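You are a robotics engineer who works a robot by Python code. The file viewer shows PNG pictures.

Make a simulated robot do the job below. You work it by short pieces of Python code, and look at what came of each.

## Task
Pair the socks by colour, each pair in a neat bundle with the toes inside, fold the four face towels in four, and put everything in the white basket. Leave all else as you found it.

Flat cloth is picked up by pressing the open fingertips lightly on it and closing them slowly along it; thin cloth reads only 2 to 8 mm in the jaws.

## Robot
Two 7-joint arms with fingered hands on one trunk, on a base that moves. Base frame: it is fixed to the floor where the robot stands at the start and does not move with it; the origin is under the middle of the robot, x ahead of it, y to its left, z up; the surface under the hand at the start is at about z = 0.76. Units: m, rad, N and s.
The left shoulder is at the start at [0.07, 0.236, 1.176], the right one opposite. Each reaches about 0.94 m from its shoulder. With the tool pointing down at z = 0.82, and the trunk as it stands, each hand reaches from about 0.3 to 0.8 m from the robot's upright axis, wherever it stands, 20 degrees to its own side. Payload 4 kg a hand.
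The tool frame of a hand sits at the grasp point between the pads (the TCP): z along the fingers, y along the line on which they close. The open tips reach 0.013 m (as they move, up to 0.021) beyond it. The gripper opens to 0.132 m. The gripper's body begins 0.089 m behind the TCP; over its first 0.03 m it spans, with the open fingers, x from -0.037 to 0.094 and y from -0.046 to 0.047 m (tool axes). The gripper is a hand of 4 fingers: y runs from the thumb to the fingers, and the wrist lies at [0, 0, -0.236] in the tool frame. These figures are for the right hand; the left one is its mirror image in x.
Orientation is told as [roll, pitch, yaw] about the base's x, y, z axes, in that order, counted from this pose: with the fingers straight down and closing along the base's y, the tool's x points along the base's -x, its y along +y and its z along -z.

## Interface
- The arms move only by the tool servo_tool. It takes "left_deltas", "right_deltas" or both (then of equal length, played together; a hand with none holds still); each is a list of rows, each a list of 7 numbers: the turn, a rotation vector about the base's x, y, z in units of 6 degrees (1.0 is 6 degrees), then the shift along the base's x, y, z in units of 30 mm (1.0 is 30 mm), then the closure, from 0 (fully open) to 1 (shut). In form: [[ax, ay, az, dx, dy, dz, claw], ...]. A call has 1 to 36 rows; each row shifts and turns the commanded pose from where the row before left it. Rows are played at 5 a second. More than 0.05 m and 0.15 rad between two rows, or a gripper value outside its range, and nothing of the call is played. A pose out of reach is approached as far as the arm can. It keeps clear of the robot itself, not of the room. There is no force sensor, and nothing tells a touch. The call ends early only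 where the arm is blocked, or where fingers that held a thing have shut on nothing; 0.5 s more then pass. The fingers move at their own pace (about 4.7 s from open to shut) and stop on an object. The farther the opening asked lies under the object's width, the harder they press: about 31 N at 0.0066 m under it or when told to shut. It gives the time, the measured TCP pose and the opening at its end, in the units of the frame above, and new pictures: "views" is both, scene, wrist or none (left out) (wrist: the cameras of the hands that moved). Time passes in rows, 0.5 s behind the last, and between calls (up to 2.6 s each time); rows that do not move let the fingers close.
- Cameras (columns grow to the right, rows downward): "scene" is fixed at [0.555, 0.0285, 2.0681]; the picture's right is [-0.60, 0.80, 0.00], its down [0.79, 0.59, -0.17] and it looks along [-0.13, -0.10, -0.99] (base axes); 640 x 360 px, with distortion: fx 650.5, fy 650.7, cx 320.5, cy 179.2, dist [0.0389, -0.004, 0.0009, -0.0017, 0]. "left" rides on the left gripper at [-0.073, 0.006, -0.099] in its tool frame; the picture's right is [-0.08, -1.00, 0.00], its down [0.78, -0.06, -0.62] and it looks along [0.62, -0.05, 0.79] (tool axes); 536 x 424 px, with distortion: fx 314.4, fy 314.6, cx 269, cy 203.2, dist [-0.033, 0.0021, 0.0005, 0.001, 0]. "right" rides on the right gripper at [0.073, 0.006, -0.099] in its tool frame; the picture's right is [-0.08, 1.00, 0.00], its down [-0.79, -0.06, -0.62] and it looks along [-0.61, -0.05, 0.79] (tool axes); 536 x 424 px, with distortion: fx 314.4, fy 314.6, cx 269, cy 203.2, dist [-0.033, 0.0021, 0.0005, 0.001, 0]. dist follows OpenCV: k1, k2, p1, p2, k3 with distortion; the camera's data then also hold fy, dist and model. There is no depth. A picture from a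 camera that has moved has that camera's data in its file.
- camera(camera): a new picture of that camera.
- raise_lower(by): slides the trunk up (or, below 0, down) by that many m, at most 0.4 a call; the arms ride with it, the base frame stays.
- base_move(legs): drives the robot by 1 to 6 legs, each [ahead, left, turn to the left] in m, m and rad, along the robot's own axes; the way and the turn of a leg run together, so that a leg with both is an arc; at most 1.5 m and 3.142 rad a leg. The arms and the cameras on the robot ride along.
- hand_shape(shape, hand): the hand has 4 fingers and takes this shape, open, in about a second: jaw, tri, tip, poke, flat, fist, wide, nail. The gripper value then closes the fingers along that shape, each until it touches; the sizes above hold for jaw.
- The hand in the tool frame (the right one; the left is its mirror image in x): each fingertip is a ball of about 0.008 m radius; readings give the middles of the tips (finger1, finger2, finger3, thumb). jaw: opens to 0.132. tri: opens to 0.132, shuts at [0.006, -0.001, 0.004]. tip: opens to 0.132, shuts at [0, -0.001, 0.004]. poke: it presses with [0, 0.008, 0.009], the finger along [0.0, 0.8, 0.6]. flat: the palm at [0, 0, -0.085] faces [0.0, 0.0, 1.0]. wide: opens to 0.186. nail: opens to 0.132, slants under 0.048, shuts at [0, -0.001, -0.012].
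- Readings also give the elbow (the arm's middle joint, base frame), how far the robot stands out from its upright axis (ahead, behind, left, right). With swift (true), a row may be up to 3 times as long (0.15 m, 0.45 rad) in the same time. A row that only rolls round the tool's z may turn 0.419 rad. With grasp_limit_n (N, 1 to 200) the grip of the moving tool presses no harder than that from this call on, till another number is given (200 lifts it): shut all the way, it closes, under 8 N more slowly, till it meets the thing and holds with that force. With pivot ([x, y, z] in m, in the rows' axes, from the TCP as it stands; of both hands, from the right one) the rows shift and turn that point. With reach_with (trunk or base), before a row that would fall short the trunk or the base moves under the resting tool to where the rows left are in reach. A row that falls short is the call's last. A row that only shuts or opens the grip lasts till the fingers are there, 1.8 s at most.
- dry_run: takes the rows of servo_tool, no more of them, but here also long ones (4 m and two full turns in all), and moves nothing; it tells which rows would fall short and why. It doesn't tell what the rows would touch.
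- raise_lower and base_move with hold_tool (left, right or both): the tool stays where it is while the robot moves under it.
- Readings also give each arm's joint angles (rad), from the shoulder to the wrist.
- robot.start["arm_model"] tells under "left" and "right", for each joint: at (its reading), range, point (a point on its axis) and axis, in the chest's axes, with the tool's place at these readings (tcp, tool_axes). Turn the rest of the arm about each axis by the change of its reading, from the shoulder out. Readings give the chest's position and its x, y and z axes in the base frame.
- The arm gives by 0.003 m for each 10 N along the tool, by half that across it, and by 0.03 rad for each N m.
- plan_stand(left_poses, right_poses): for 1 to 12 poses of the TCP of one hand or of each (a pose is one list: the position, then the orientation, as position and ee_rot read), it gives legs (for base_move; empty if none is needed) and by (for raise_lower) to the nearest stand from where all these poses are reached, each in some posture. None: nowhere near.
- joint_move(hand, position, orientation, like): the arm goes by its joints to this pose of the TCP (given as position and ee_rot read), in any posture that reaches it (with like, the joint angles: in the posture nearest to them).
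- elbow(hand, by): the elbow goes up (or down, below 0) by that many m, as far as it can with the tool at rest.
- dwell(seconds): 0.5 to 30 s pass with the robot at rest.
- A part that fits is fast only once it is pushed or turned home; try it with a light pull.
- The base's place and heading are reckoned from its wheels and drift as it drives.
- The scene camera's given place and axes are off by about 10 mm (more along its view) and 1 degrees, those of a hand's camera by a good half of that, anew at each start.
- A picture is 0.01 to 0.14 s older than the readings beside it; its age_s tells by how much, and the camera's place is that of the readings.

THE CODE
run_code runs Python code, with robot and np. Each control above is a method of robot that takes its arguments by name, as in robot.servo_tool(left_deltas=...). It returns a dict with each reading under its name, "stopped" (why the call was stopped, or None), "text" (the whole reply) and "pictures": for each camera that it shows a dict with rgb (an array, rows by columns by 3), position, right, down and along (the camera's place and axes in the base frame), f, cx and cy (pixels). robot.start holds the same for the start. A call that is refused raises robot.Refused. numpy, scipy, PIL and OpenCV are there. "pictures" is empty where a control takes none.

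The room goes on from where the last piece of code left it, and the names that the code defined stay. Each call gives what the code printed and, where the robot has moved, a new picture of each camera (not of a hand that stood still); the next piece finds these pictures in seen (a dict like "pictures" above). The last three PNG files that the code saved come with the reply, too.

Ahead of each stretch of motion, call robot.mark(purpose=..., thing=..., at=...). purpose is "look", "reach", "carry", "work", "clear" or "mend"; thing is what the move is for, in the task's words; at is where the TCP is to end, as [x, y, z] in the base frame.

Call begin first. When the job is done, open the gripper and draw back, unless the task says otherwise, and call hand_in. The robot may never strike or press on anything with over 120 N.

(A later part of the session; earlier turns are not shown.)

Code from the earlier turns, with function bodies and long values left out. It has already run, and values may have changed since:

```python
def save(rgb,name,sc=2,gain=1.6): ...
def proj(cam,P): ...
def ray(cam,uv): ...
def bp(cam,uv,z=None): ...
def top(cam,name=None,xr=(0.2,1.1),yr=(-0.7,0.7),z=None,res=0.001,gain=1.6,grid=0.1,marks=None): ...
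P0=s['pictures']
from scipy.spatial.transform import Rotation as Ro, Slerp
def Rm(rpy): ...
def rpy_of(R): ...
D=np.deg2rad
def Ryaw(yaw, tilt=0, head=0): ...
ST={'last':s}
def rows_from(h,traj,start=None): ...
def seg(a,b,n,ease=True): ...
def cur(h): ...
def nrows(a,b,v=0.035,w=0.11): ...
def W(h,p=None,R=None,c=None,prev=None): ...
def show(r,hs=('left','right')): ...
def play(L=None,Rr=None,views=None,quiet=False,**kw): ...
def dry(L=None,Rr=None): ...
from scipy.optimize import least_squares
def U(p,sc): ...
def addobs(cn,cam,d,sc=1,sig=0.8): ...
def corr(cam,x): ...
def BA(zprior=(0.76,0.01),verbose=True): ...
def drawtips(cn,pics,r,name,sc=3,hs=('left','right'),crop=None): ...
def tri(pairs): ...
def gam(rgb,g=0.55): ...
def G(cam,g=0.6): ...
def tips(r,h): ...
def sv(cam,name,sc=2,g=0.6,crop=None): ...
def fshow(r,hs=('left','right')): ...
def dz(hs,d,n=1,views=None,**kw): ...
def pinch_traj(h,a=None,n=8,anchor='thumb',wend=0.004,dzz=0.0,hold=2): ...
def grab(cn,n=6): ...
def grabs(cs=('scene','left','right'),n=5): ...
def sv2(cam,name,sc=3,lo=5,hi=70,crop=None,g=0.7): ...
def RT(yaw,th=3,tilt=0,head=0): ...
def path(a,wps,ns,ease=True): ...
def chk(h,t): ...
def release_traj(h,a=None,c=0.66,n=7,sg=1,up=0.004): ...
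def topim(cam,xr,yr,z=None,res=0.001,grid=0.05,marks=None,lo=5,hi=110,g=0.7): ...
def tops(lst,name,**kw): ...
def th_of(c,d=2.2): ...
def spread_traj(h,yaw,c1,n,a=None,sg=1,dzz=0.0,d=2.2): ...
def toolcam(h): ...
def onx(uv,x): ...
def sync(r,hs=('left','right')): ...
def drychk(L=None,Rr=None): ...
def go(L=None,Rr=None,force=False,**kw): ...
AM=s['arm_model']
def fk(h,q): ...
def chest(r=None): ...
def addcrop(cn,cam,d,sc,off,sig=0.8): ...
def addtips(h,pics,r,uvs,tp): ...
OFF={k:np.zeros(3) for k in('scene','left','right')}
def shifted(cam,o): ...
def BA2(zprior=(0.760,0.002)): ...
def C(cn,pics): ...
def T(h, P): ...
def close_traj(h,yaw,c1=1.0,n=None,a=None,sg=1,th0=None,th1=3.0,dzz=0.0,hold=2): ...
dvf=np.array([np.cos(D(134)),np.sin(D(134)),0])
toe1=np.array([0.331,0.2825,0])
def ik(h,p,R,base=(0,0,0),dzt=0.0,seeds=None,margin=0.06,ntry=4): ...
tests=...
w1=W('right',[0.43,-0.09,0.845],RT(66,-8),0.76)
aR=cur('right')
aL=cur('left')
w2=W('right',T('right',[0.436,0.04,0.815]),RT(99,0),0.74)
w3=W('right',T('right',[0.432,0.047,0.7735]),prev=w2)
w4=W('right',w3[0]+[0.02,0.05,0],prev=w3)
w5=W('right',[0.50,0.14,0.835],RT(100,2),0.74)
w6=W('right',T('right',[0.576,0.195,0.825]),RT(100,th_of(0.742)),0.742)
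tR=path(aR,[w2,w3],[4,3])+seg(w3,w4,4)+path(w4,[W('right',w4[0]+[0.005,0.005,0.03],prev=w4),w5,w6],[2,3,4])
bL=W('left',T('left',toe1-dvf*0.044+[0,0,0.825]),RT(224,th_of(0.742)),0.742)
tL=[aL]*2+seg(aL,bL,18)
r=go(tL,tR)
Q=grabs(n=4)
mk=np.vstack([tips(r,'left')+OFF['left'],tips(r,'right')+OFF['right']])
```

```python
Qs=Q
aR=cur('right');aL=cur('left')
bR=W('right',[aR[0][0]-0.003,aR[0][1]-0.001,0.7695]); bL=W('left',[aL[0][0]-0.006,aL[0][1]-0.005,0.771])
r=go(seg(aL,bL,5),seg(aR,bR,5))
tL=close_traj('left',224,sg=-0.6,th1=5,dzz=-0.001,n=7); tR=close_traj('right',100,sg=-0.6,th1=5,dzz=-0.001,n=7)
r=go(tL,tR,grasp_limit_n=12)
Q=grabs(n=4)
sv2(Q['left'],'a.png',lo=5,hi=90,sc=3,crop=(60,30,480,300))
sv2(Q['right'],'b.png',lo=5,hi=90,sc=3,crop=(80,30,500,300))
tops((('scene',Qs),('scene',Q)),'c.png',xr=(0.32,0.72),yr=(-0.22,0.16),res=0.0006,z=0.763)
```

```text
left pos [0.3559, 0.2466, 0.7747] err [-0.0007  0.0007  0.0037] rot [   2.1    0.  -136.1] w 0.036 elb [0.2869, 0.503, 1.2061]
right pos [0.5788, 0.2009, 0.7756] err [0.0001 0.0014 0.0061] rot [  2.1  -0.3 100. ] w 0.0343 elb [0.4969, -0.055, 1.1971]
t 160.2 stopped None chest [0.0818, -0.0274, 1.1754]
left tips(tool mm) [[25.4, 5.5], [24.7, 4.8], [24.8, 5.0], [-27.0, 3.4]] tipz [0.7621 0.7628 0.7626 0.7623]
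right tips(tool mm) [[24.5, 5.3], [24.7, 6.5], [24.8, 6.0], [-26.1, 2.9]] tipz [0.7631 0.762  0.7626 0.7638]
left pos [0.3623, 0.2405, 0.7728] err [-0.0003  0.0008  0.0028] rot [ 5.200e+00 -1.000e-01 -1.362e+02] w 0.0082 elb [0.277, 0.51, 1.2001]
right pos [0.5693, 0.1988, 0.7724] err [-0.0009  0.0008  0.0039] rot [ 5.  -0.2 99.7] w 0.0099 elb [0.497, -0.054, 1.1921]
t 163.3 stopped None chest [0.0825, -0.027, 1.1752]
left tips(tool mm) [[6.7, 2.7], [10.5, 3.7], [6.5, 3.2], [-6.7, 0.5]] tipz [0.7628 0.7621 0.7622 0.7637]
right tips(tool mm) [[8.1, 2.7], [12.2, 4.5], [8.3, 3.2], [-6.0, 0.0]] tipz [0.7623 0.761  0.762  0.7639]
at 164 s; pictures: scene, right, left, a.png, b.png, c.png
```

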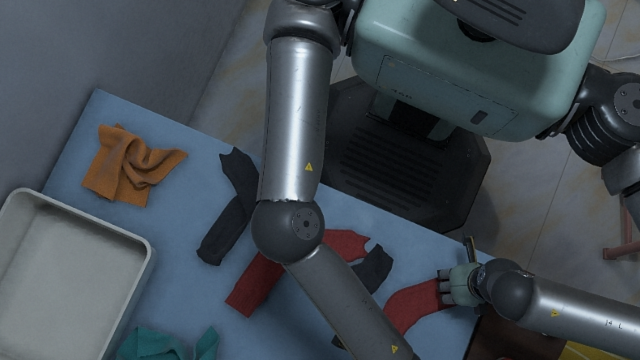

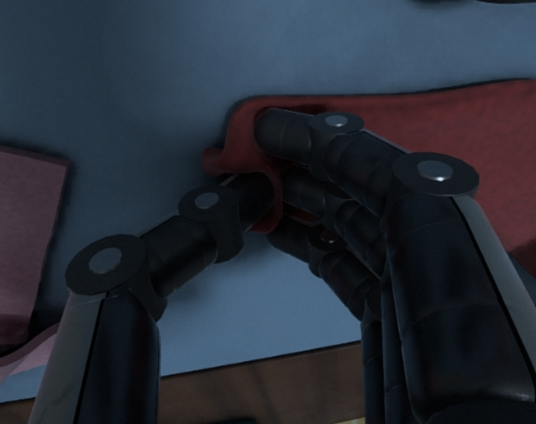

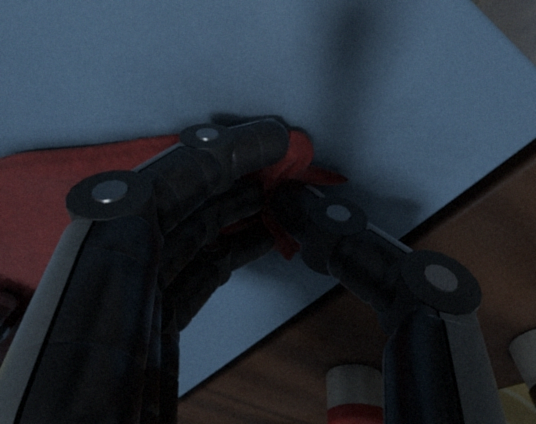

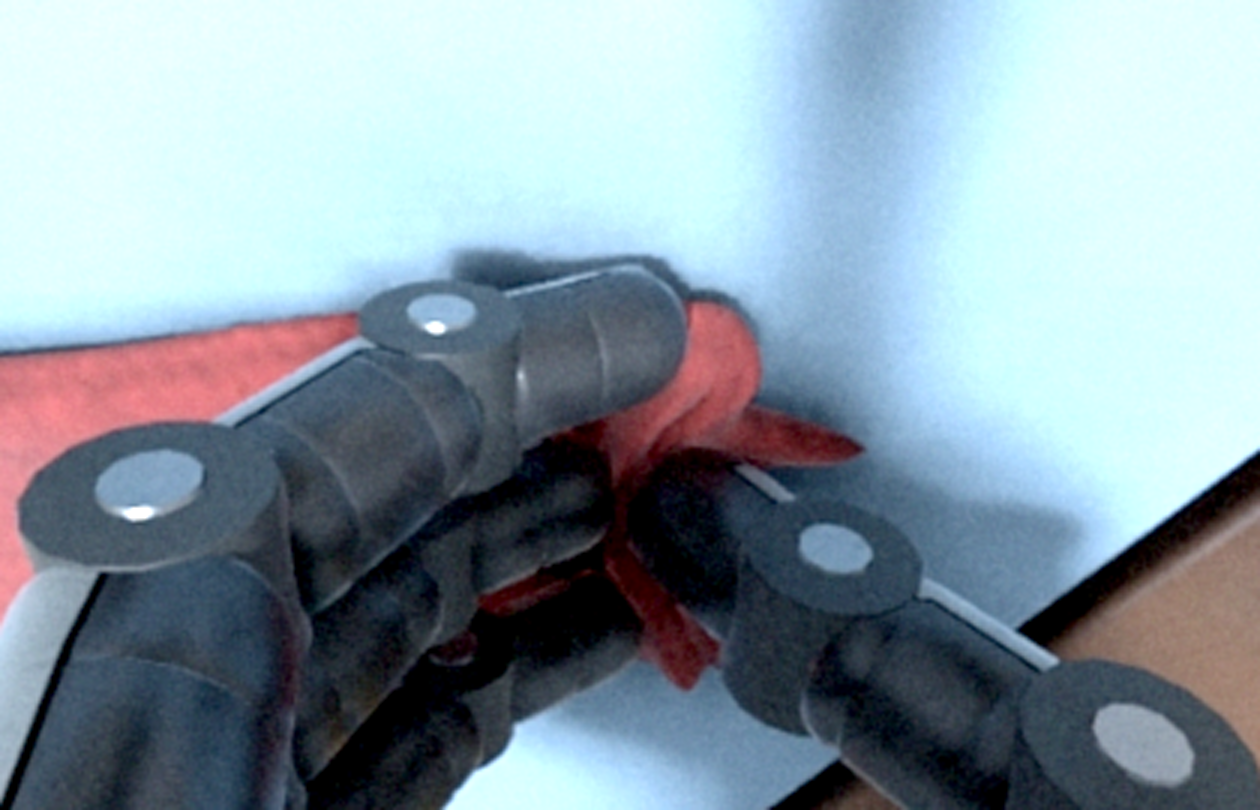

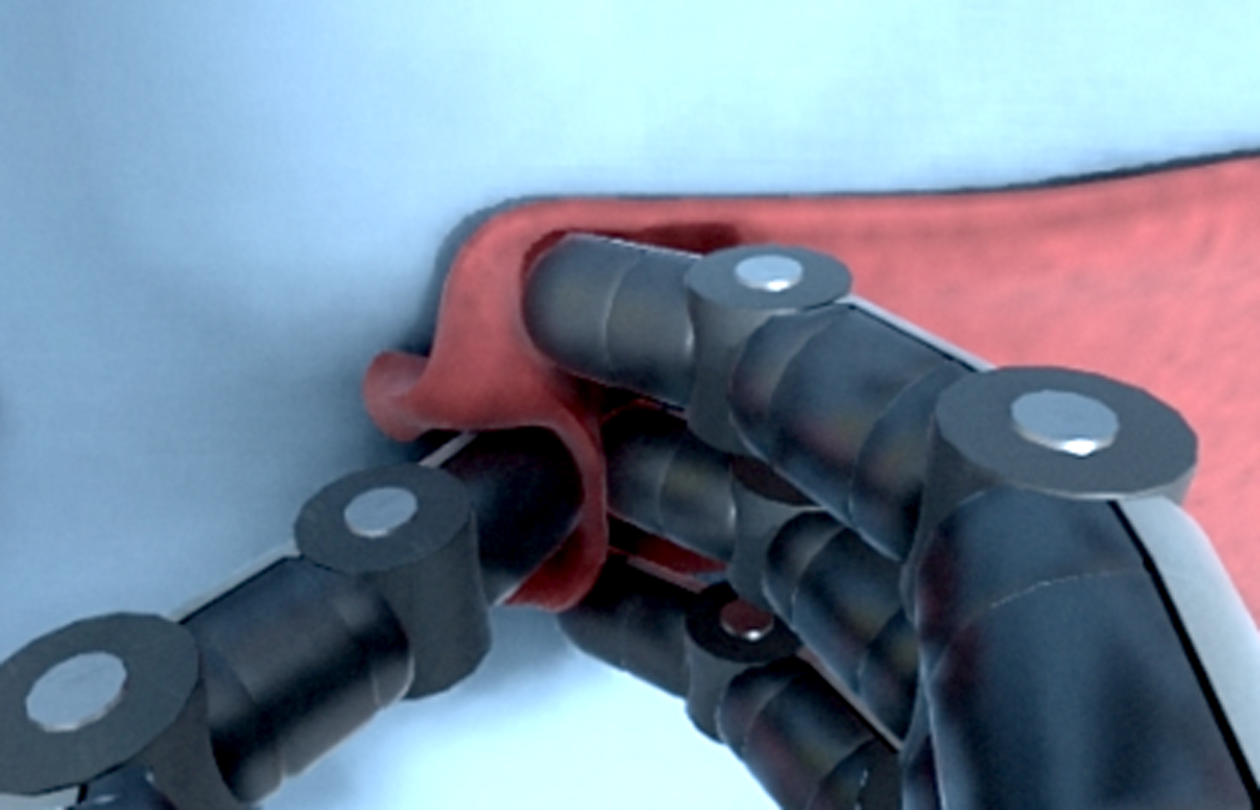

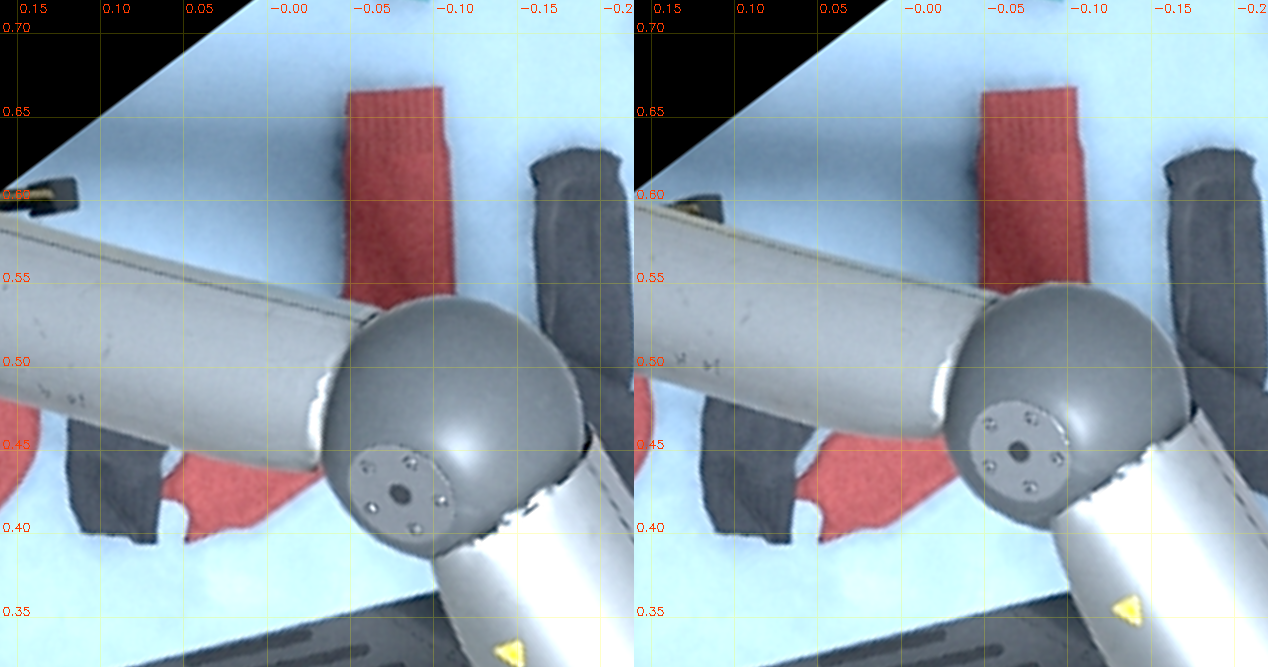

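```python
def rigid(a1,b1,a2,b2):
    a1,b1,a2,b2=[np.array([*x[:2],0.]) for x in(a1,b1,a2,b2)]
    ang=np.arctan2(*(b2-a2)[1::-1])-np.arctan2(*(b1-a1)[1::-1]); Rz=Ro.from_euler('z',ang).as_matrix()
    return (lambda p:Rz@(np.array(p)-(a1+b1)/2)+(a2+b2)/2),np.rad2deg(ang)
f,ang=rigid((0.606,0.199),(0.326,0.281),(0.666,-0.076),(0.409,0.057)); print(ang)
aR=cur('right');aL=cur('left')
eL=f(aL[0]+OFF['left'])-OFF['left']; eR=f(aR[0]+OFF['right'])-OFF['right']; eL[2]=0.779; eR[2]=0.778
sd=np.array([np.cos(D(242.6)),np.sin(D(242.6)),0])
def carry(h,a,e,yaw):
    return path(a,[W(h,a[0]+[0,-0.005,0.05]),W(h,(a[0]+e)/2*[1,1,0]+[0,0,0.865],RT(yaw+ang/2,2)),W(h,e+sd*0.02+[0,0,0.055],RT(yaw+ang,2))],[3,5,6])
robot.mark(purpose='carry',thing='red sock',at=eR.tolist())
r=go(carry('left',aL,eL,224),carry('right',aR,eR,100))
Q=grabs(n=4)
sv2(Q['left'],'a.png',lo=5,hi=100,sc=2)
sv2(Q['right'],'b.png',lo=5,hi=100,sc=2)
tops((('scene',Q),),'c.png',xr=(0.32,0.72),yr=(-0.22,0.16),res=0.0006,z=0.763)
```

```text
-11.038958208646628
left pos [0.4263, -0.007, 0.8357] err [-0.0004  0.0007  0.0017] rot [ 1.90e+00  1.00e-01 -1.47e+02] w 0.0007 elb [0.4279, 0.264, 1.2552]
right pos [0.6204, -0.0872, 0.836] err [-0.0011  0.0002  0.003 ] rot [ 2.1 -0.2 88.9] w 0.0 elb [0.5294, -0.3331, 1.261]
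t 168.1 stopped None chest [0.084, -0.0291, 1.1755]
left tips(tool mm) [[1.3, 1.5], [11.6, 6.3], [1.4, 2.8], [-5.6, 0.8]] tipz [0.8262 0.8218 0.825  0.8267]
right tips(tool mm) [[2.2, 2.2], [13.3, 6.3], [2.5, 3.1], [-3.8, 1.4]] tipz [0.8258 0.8222 0.8251 0.8265]
at 169 s; pictures: scene, right, left, a.png, b.png, c.png
```

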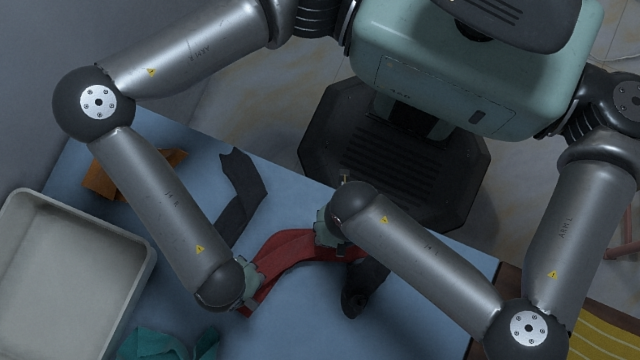

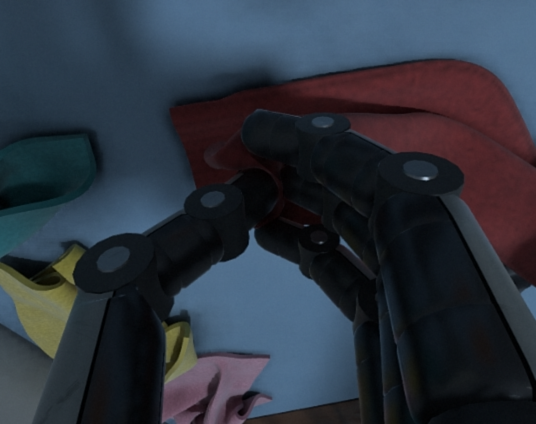

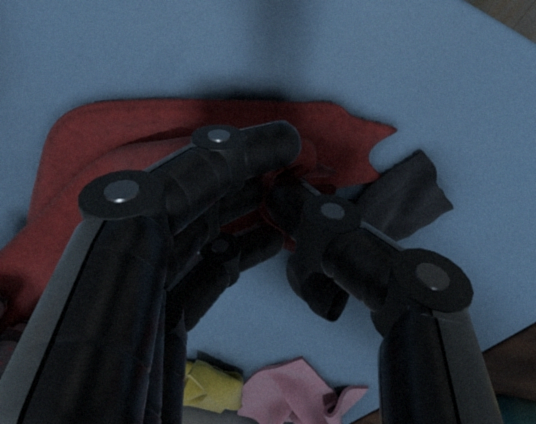

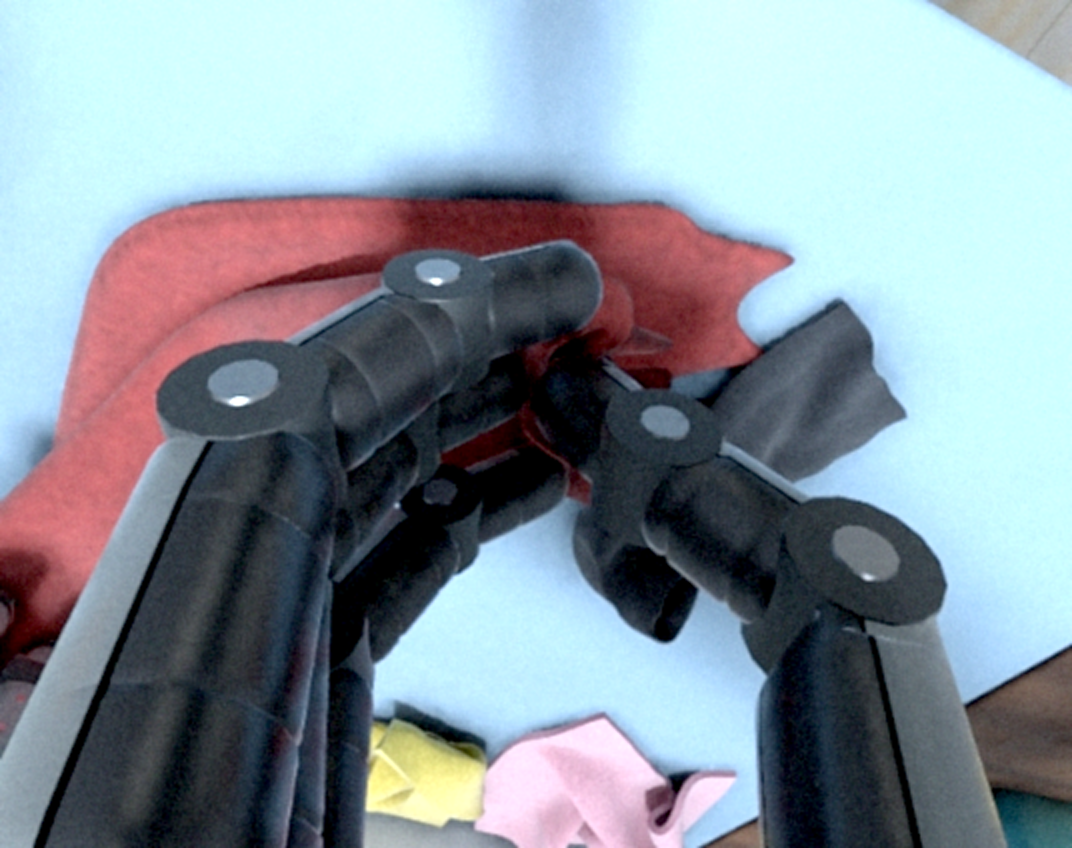

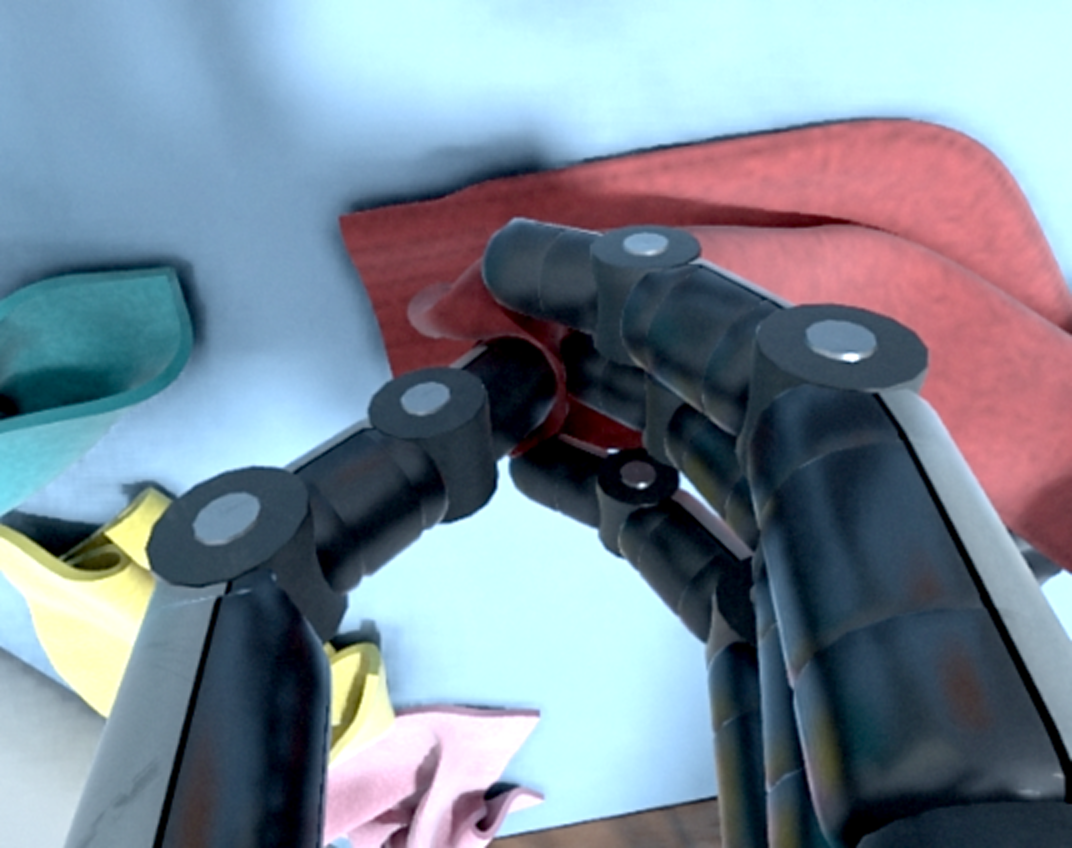

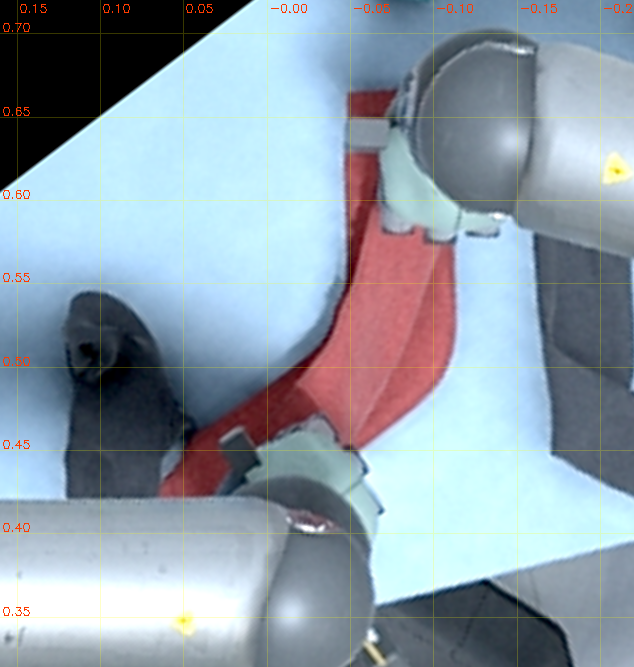

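```python
aR=cur('right');aL=cur('left')
def lay(h,a,e,yaw):
    return path(a,[W(h,e+sd*0.045+[0,0,0.04],RT(yaw,3)),W(h,e+sd*0.036+[0,0,0.02],RT(yaw,3)),W(h,e+sd*0.012+[0,0,0.004],RT(yaw,4)),W(h,e,RT(yaw,4))],[3,2,3,2])
r=go(lay('left',aL,eL,224+ang),lay('right',aR,eR,100+ang))
Q=grabs(n=4)
sv2(Q['left'],'a.png',lo=5,hi=100,sc=2)
sv2(Q['right'],'b.png',lo=5,hi=100,sc=2)
tops((('scene',Q),),'c.png',xr=(0.32,0.72),yr=(-0.22,0.16),res=0.0006,z=0.763)
```

```text
left pos [0.4352, 0.0109, 0.7803] err [-0.0007  0.0008  0.0013] rot [ 3.900e+00  1.000e-01 -1.469e+02] w 0.0007 elb [0.4308, 0.2811, 1.2192]
right pos [0.6293, -0.0692, 0.7802] err [-0.0014  0.0004  0.0022] rot [ 3.8 -0.4 89. ] w 0.0 elb [0.543, -0.3049, 1.2241]
t 171.6 stopped None chest [0.0842, -0.0289, 1.1757]
left tips(tool mm) [[1.3, 1.5], [11.6, 6.3], [1.4, 2.8], [-5.6, 0.8]] tipz [0.7708 0.7668 0.7696 0.7711]
right tips(tool mm) [[2.2, 2.2], [13.3, 6.3], [2.5, 3.1], [-3.8, 1.4]] tipz [0.77   0.7668 0.7694 0.7705]
at 172 s; pictures: scene, right, left, a.png, b.png, c.png
```

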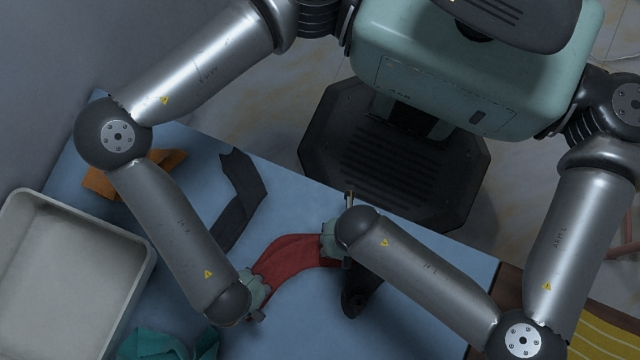

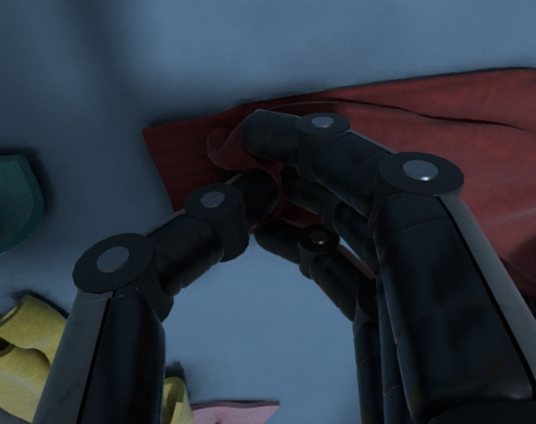

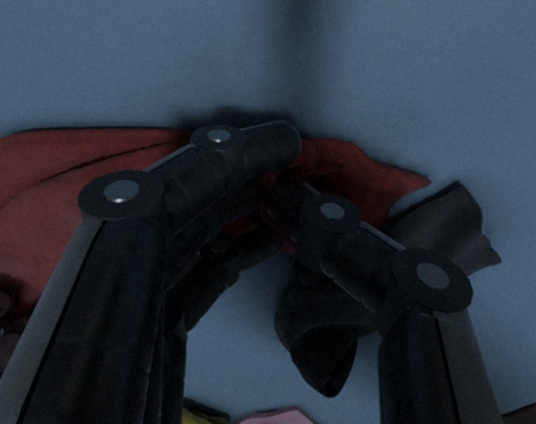

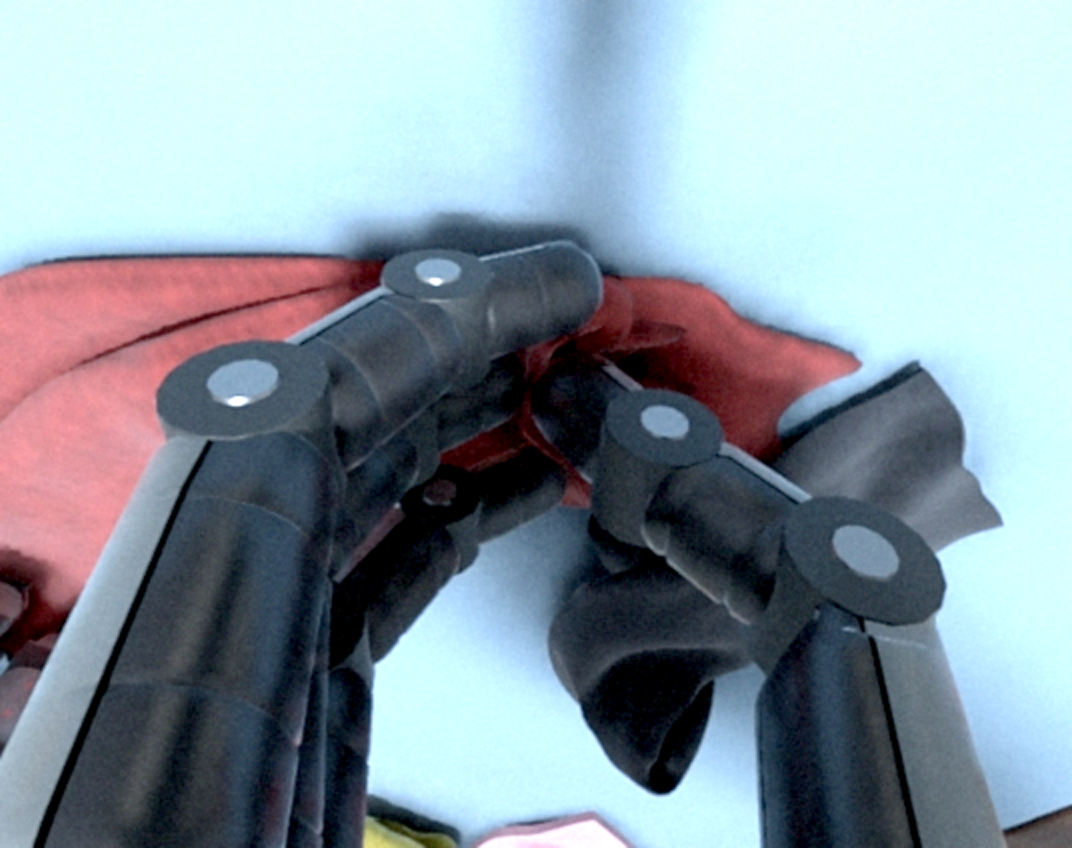

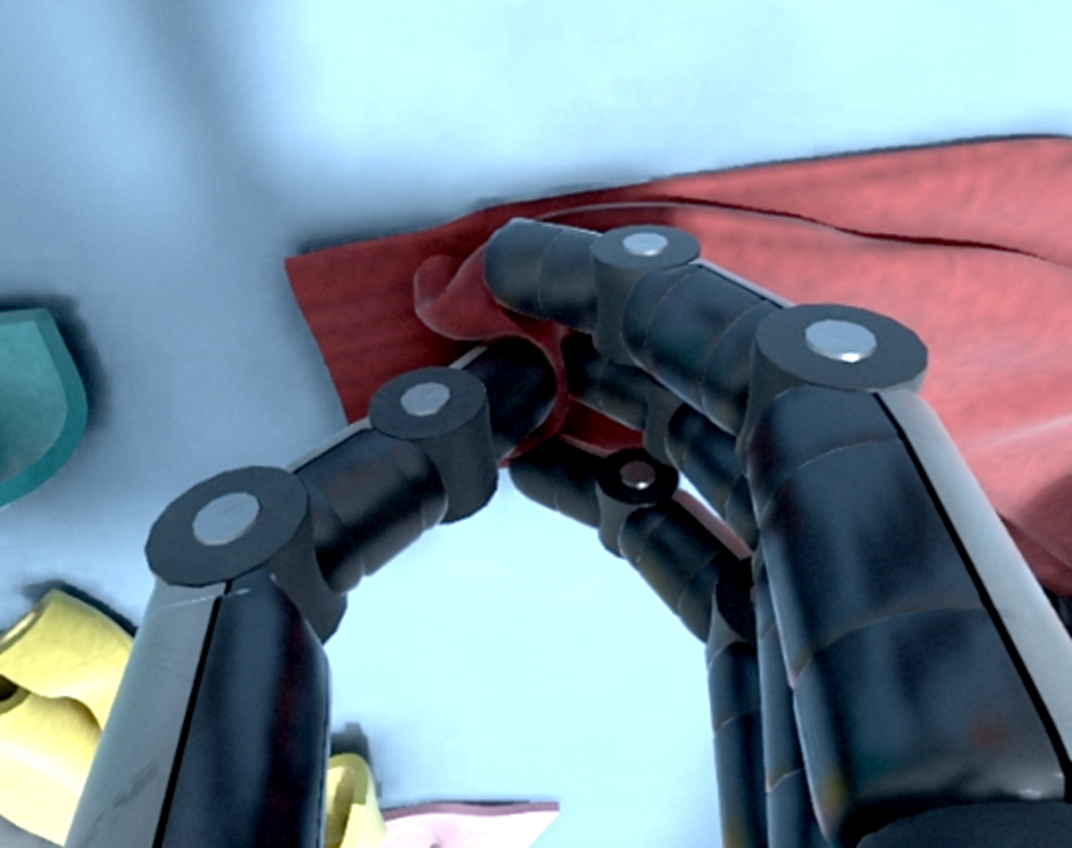

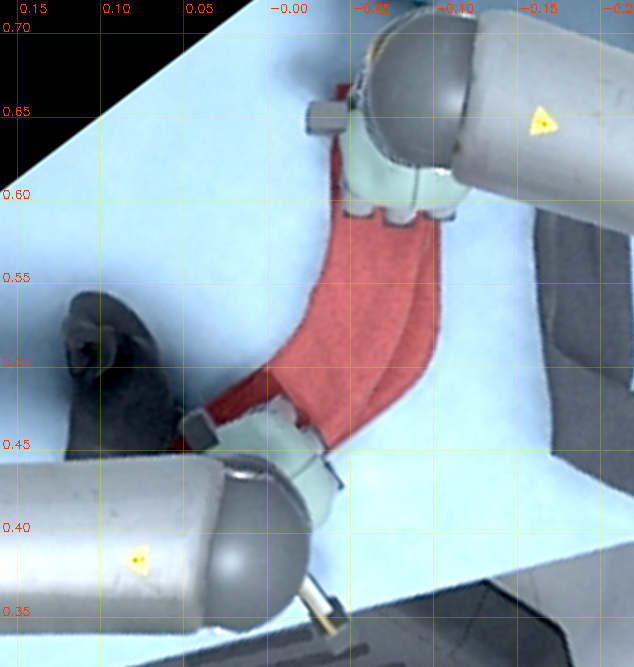

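```python
aR=cur('right');aL=cur('left')
yL=224+ang; yR=100+ang
def ydir(a): y=a[1][:,1].copy(); y[2]=0; return y/np.linalg.norm(y)
bL=W('left',aL[0]+ydir(aL)*0.006+[0,0,-0.0045],RT(yL,6)); bR=W('right',aR[0]+ydir(aR)*0.006+[0,0,-0.005],RT(yR,6))
tL=seg(aL,bL,2)+spread_traj('left',yL,0.72,6,a=bL,sg=-1,d=3.5); tR=seg(aR,bR,2)+spread_traj('right',yR,0.72,6,a=bR,sg=-1,d=3.5)
tL+=seg(tL[-1],W('left',tL[-1][0]+[-0.004,0.006,0.05],RT(yL,2),0.66),4); tR+=seg(tR[-1],W('right',tR[-1][0]+[0.01,0,0.06],RT(yR,2),0.66),4)
robot.mark(purpose='clear',thing='red sock',at=tR[-1][0].tolist())
r=go(tL,tR)
Q=grabs(n=4)
sv2(Q['left'],'a.png',lo=5,hi=100,sc=2)
sv2(Q['right'],'b.png',lo=5,hi=100,sc=2)
tops((('scene',Q),('right',Q),('left',Q)),'c.png',xr=(0.33,0.70),yr=(-0.16,0.14),res=0.0006,z=0.766)
```

```text
left pos [0.4236, 0.0271, 0.8261] err [-0.0015  0.0005  0.0016] rot [   2.     0.2 -147. ] w 0.0445 elb [0.4221, 0.2951, 1.254]
right pos [0.6523, -0.07, 0.8363] err [-0.0009 -0.0001  0.0033] rot [ 1.9 -0.3 89.1] w 0.0435 elb [0.536, -0.3079, 1.257]
t 174.3 stopped None chest [0.0837, -0.0294, 1.1745]
left tips(tool mm) [[31.0, 5.3], [29.8, 5.5], [29.7, 5.4], [-33.1, 4.0]] tipz [0.8138 0.8136 0.8138 0.8129]
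right tips(tool mm) [[29.0, 4.8], [29.5, 4.9], [29.9, 5.2], [-32.1, 3.4]] tipz [0.8243 0.8244 0.8242 0.8238]
at 174 s; pictures: scene, right, left, a.png, b.png, c.png
```

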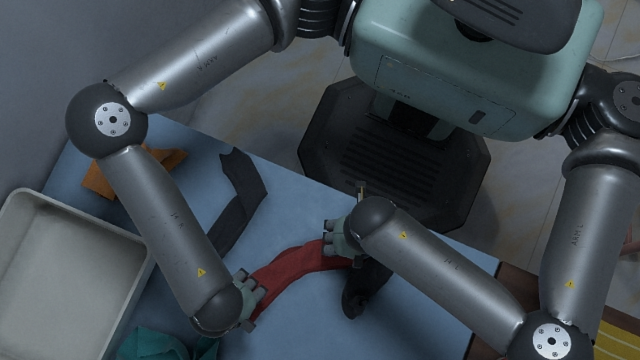

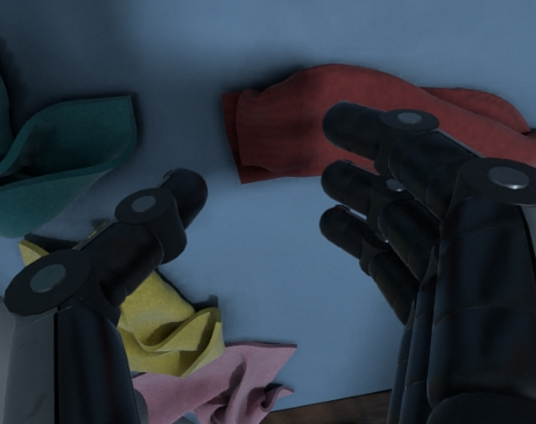

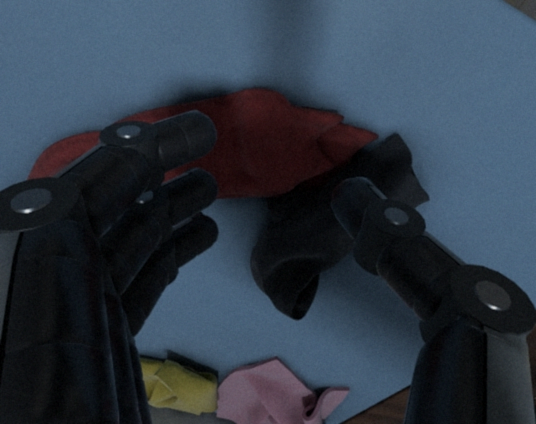

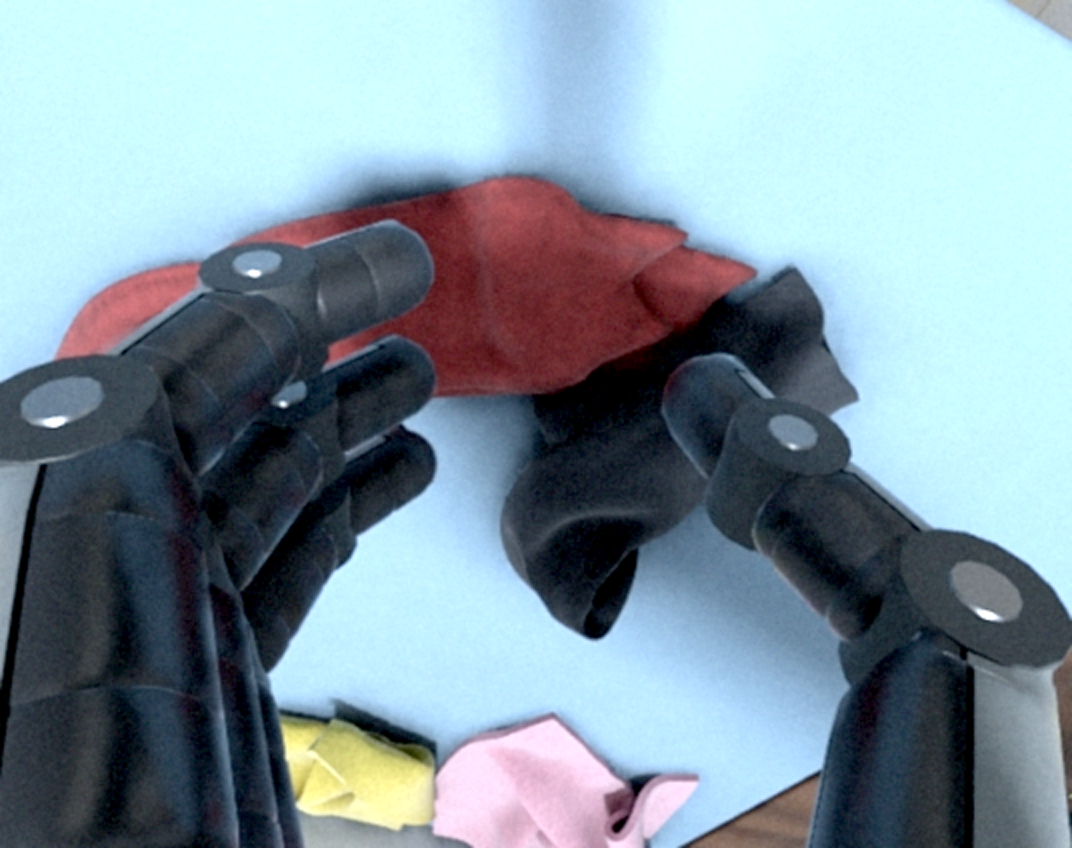

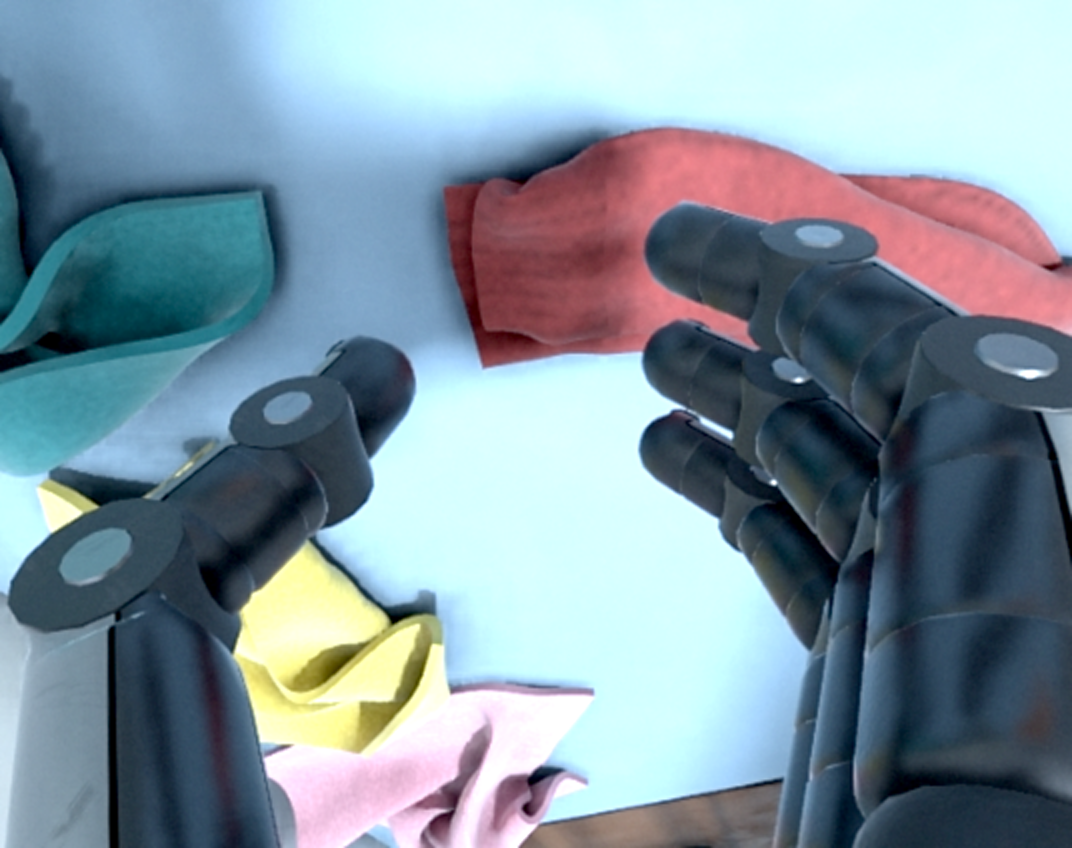

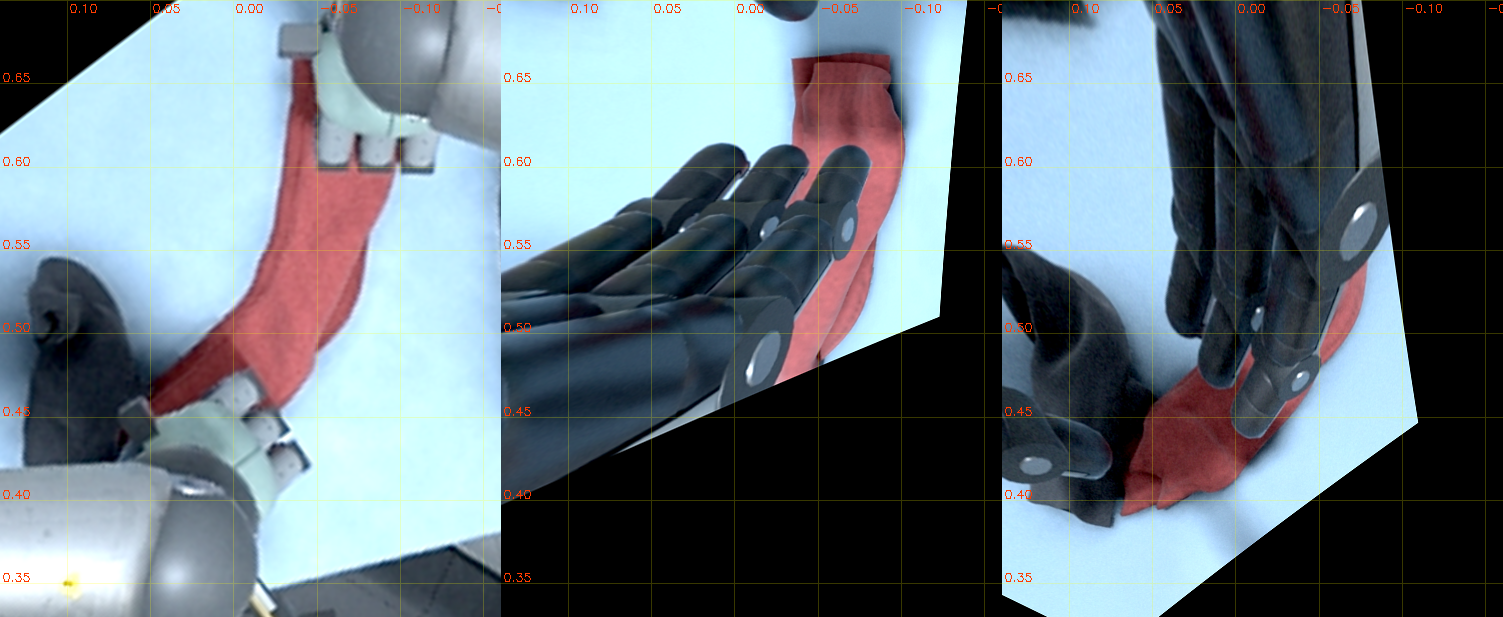

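```python
aL=cur('left');aR=cur('right')
hd=130; dv=np.array([np.cos(D(hd)),np.sin(D(hd)),0]); th0=np.array([0.413,0.049,0]); cen=th0-dv*0.028
w1=W('left',T('left',cen+[0,0,0.80]),RT(hd+90,2.5),0.70); w2=W('left',T('left',cen+[0,0,0.7725]),prev=w1)
robot.mark(purpose='work',thing='toes of the red socks',at=[0.527,-0.037,0.79])
t=path(aL,[w1,w2],[2,4])+close_traj('left',hd+90,a=w2,sg=-0.7,th1=5,dzz=-0.002,n=8)
e=t[-1]
t+=path(e,[W('left',e[0]+[0.006,-0.007,0.03],prev=e),W('left',T('left',[0.475,-0.005,0.832]),RT(hd+95,0),prev=e)],[3,3])
tR=[aR]*12+seg(aR,W('right',[0.675,-0.12,0.86],RT(82,2),0.7),5)
r=go(t,tR)
Q=grabs(n=4)
sv2(Q['left'],'a.png',lo=5,hi=100,sc=2)
sv2(Q['right'],'b.png',lo=5,hi=100,sc=2)
```

```text
left pos [0.4747, -0.004, 0.8339] err [-0.0013  0.0009  0.0021] rot [  -0.2    0.  -135.3] w 0.0048 elb [0.4298, 0.2581, 1.2489]
right pos [0.6738, -0.1199, 0.8631] err [-0.0012  0.0001  0.0031] rot [ 1.8 -0.2 82.1] w 0.0405 elb [0.5229, -0.3461, 1.269]
t 179.3 stopped None chest [0.0842, -0.0293, 1.1765]
left tips(tool mm) [[4.6, 2.3], [13.5, 6.1], [4.8, 2.9], [-5.0, 1.2]] tipz [0.8236 0.8198 0.823  0.8247]
right tips(tool mm) [[28.0, 5.1], [27.6, 4.4], [27.5, 5.5], [-30.8, 2.7]] tipz [0.8508 0.8516 0.8506 0.8514]
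at 179 s; pictures: scene, right, left, a.png, b.png
```

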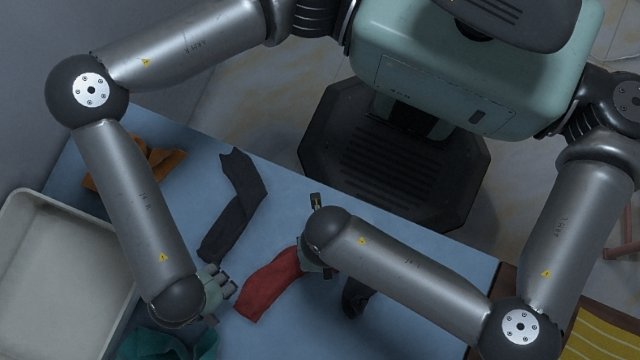

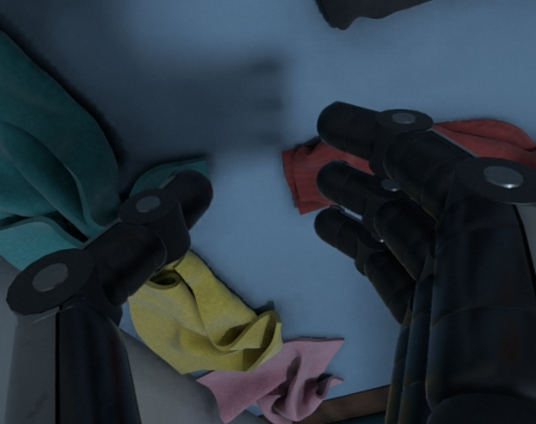

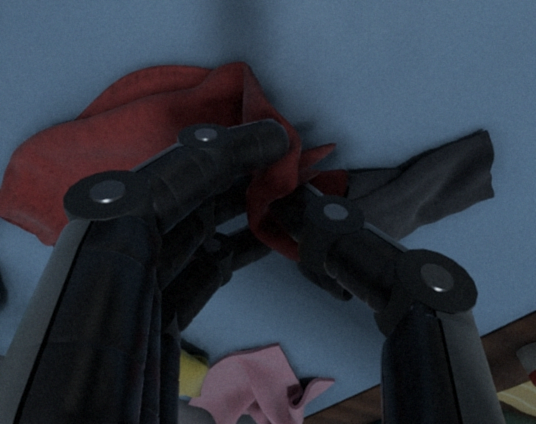

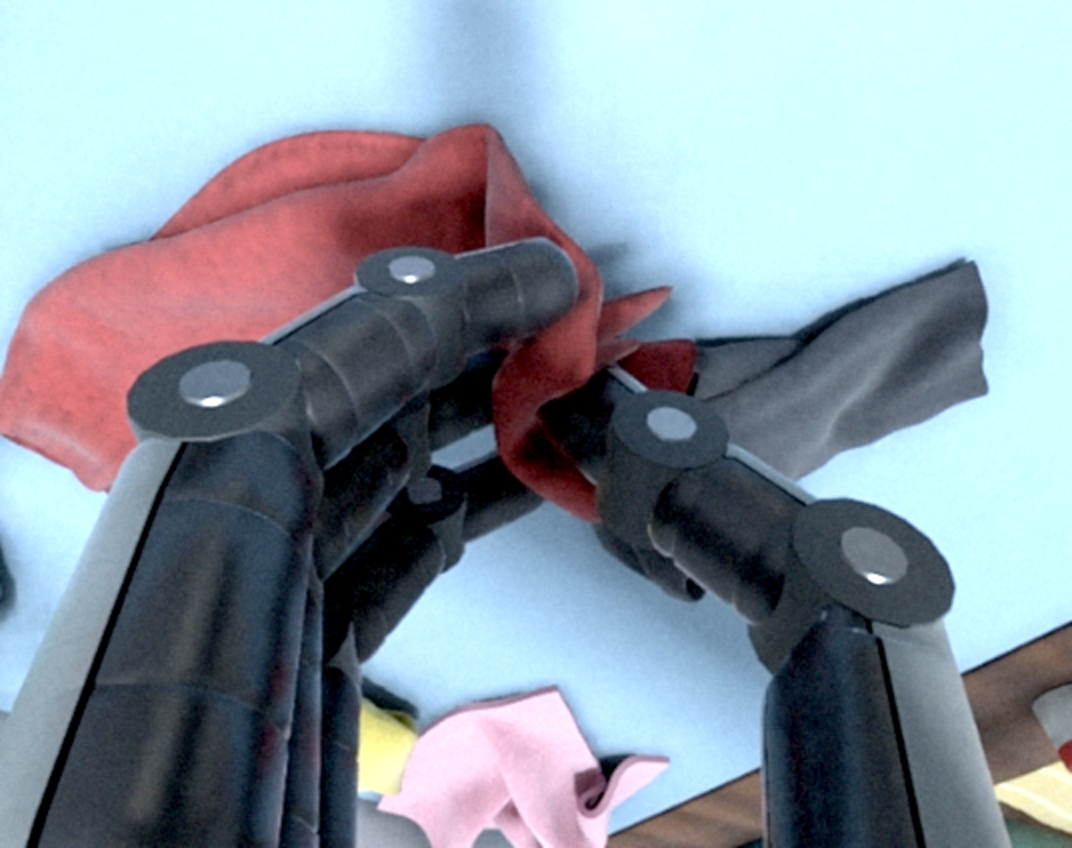

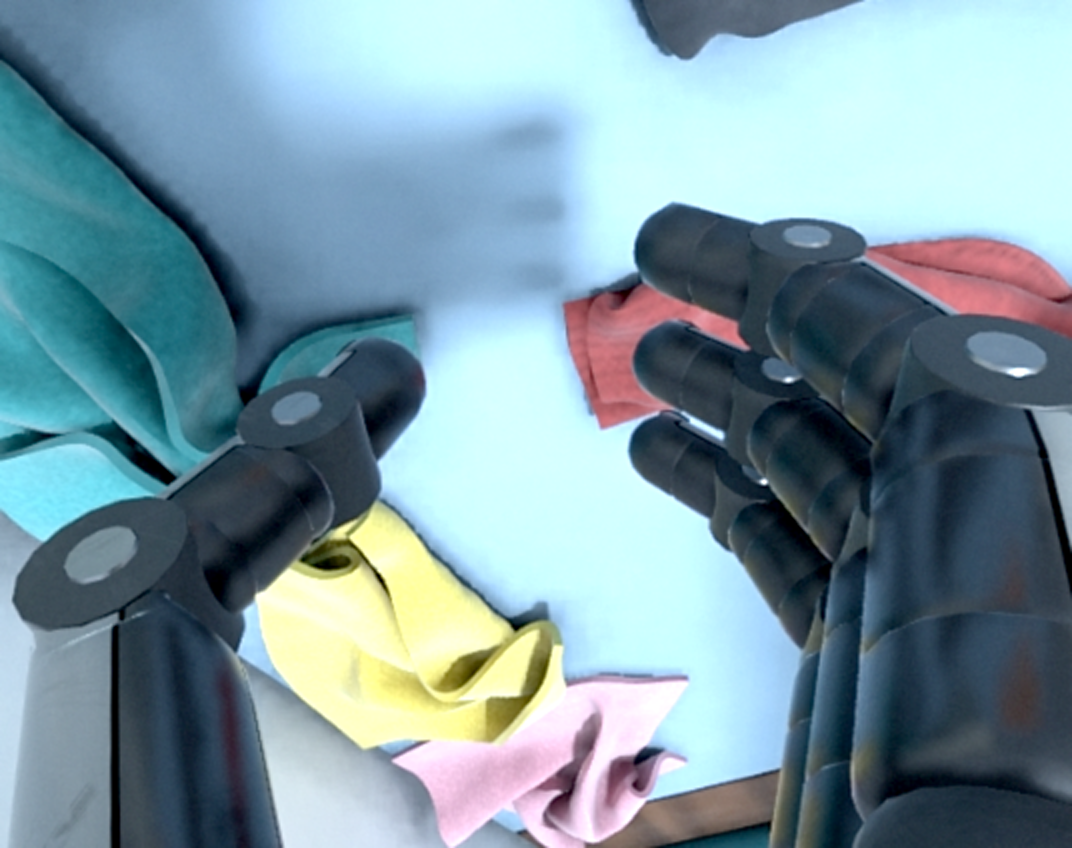

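```python
aL=cur('left')
t=path(aL,[W('left',T('left',[0.510,-0.029,0.822]),RT(236,-5)),W('left',T('left',[0.535,-0.041,0.788]),RT(245,-8))],[3,3])
r=go(t)
Q=grabs(n=4)
sv2(Q['left'],'a.png',lo=5,hi=100,sc=2)
sv2(Q['right'],'b.png',lo=5,hi=100,sc=2)
```

```text
left pos [0.5351, -0.0397, 0.7895] err [-0.0009  0.0012  0.0017] rot [-8.100e+00  1.000e-01 -1.152e+02] w 0.0014 elb [0.437, 0.176, 1.2039]
t 181.0 stopped None chest [0.0846, -0.0302, 1.1762]
left tips(tool mm) [[3.9, 3.0], [14.5, 5.8], [4.2, 2.2], [-5.1, 2.8]] tipz [0.7779 0.7737 0.7788 0.7794]
at 181 s; pictures: scene, left, a.png, b.png
```

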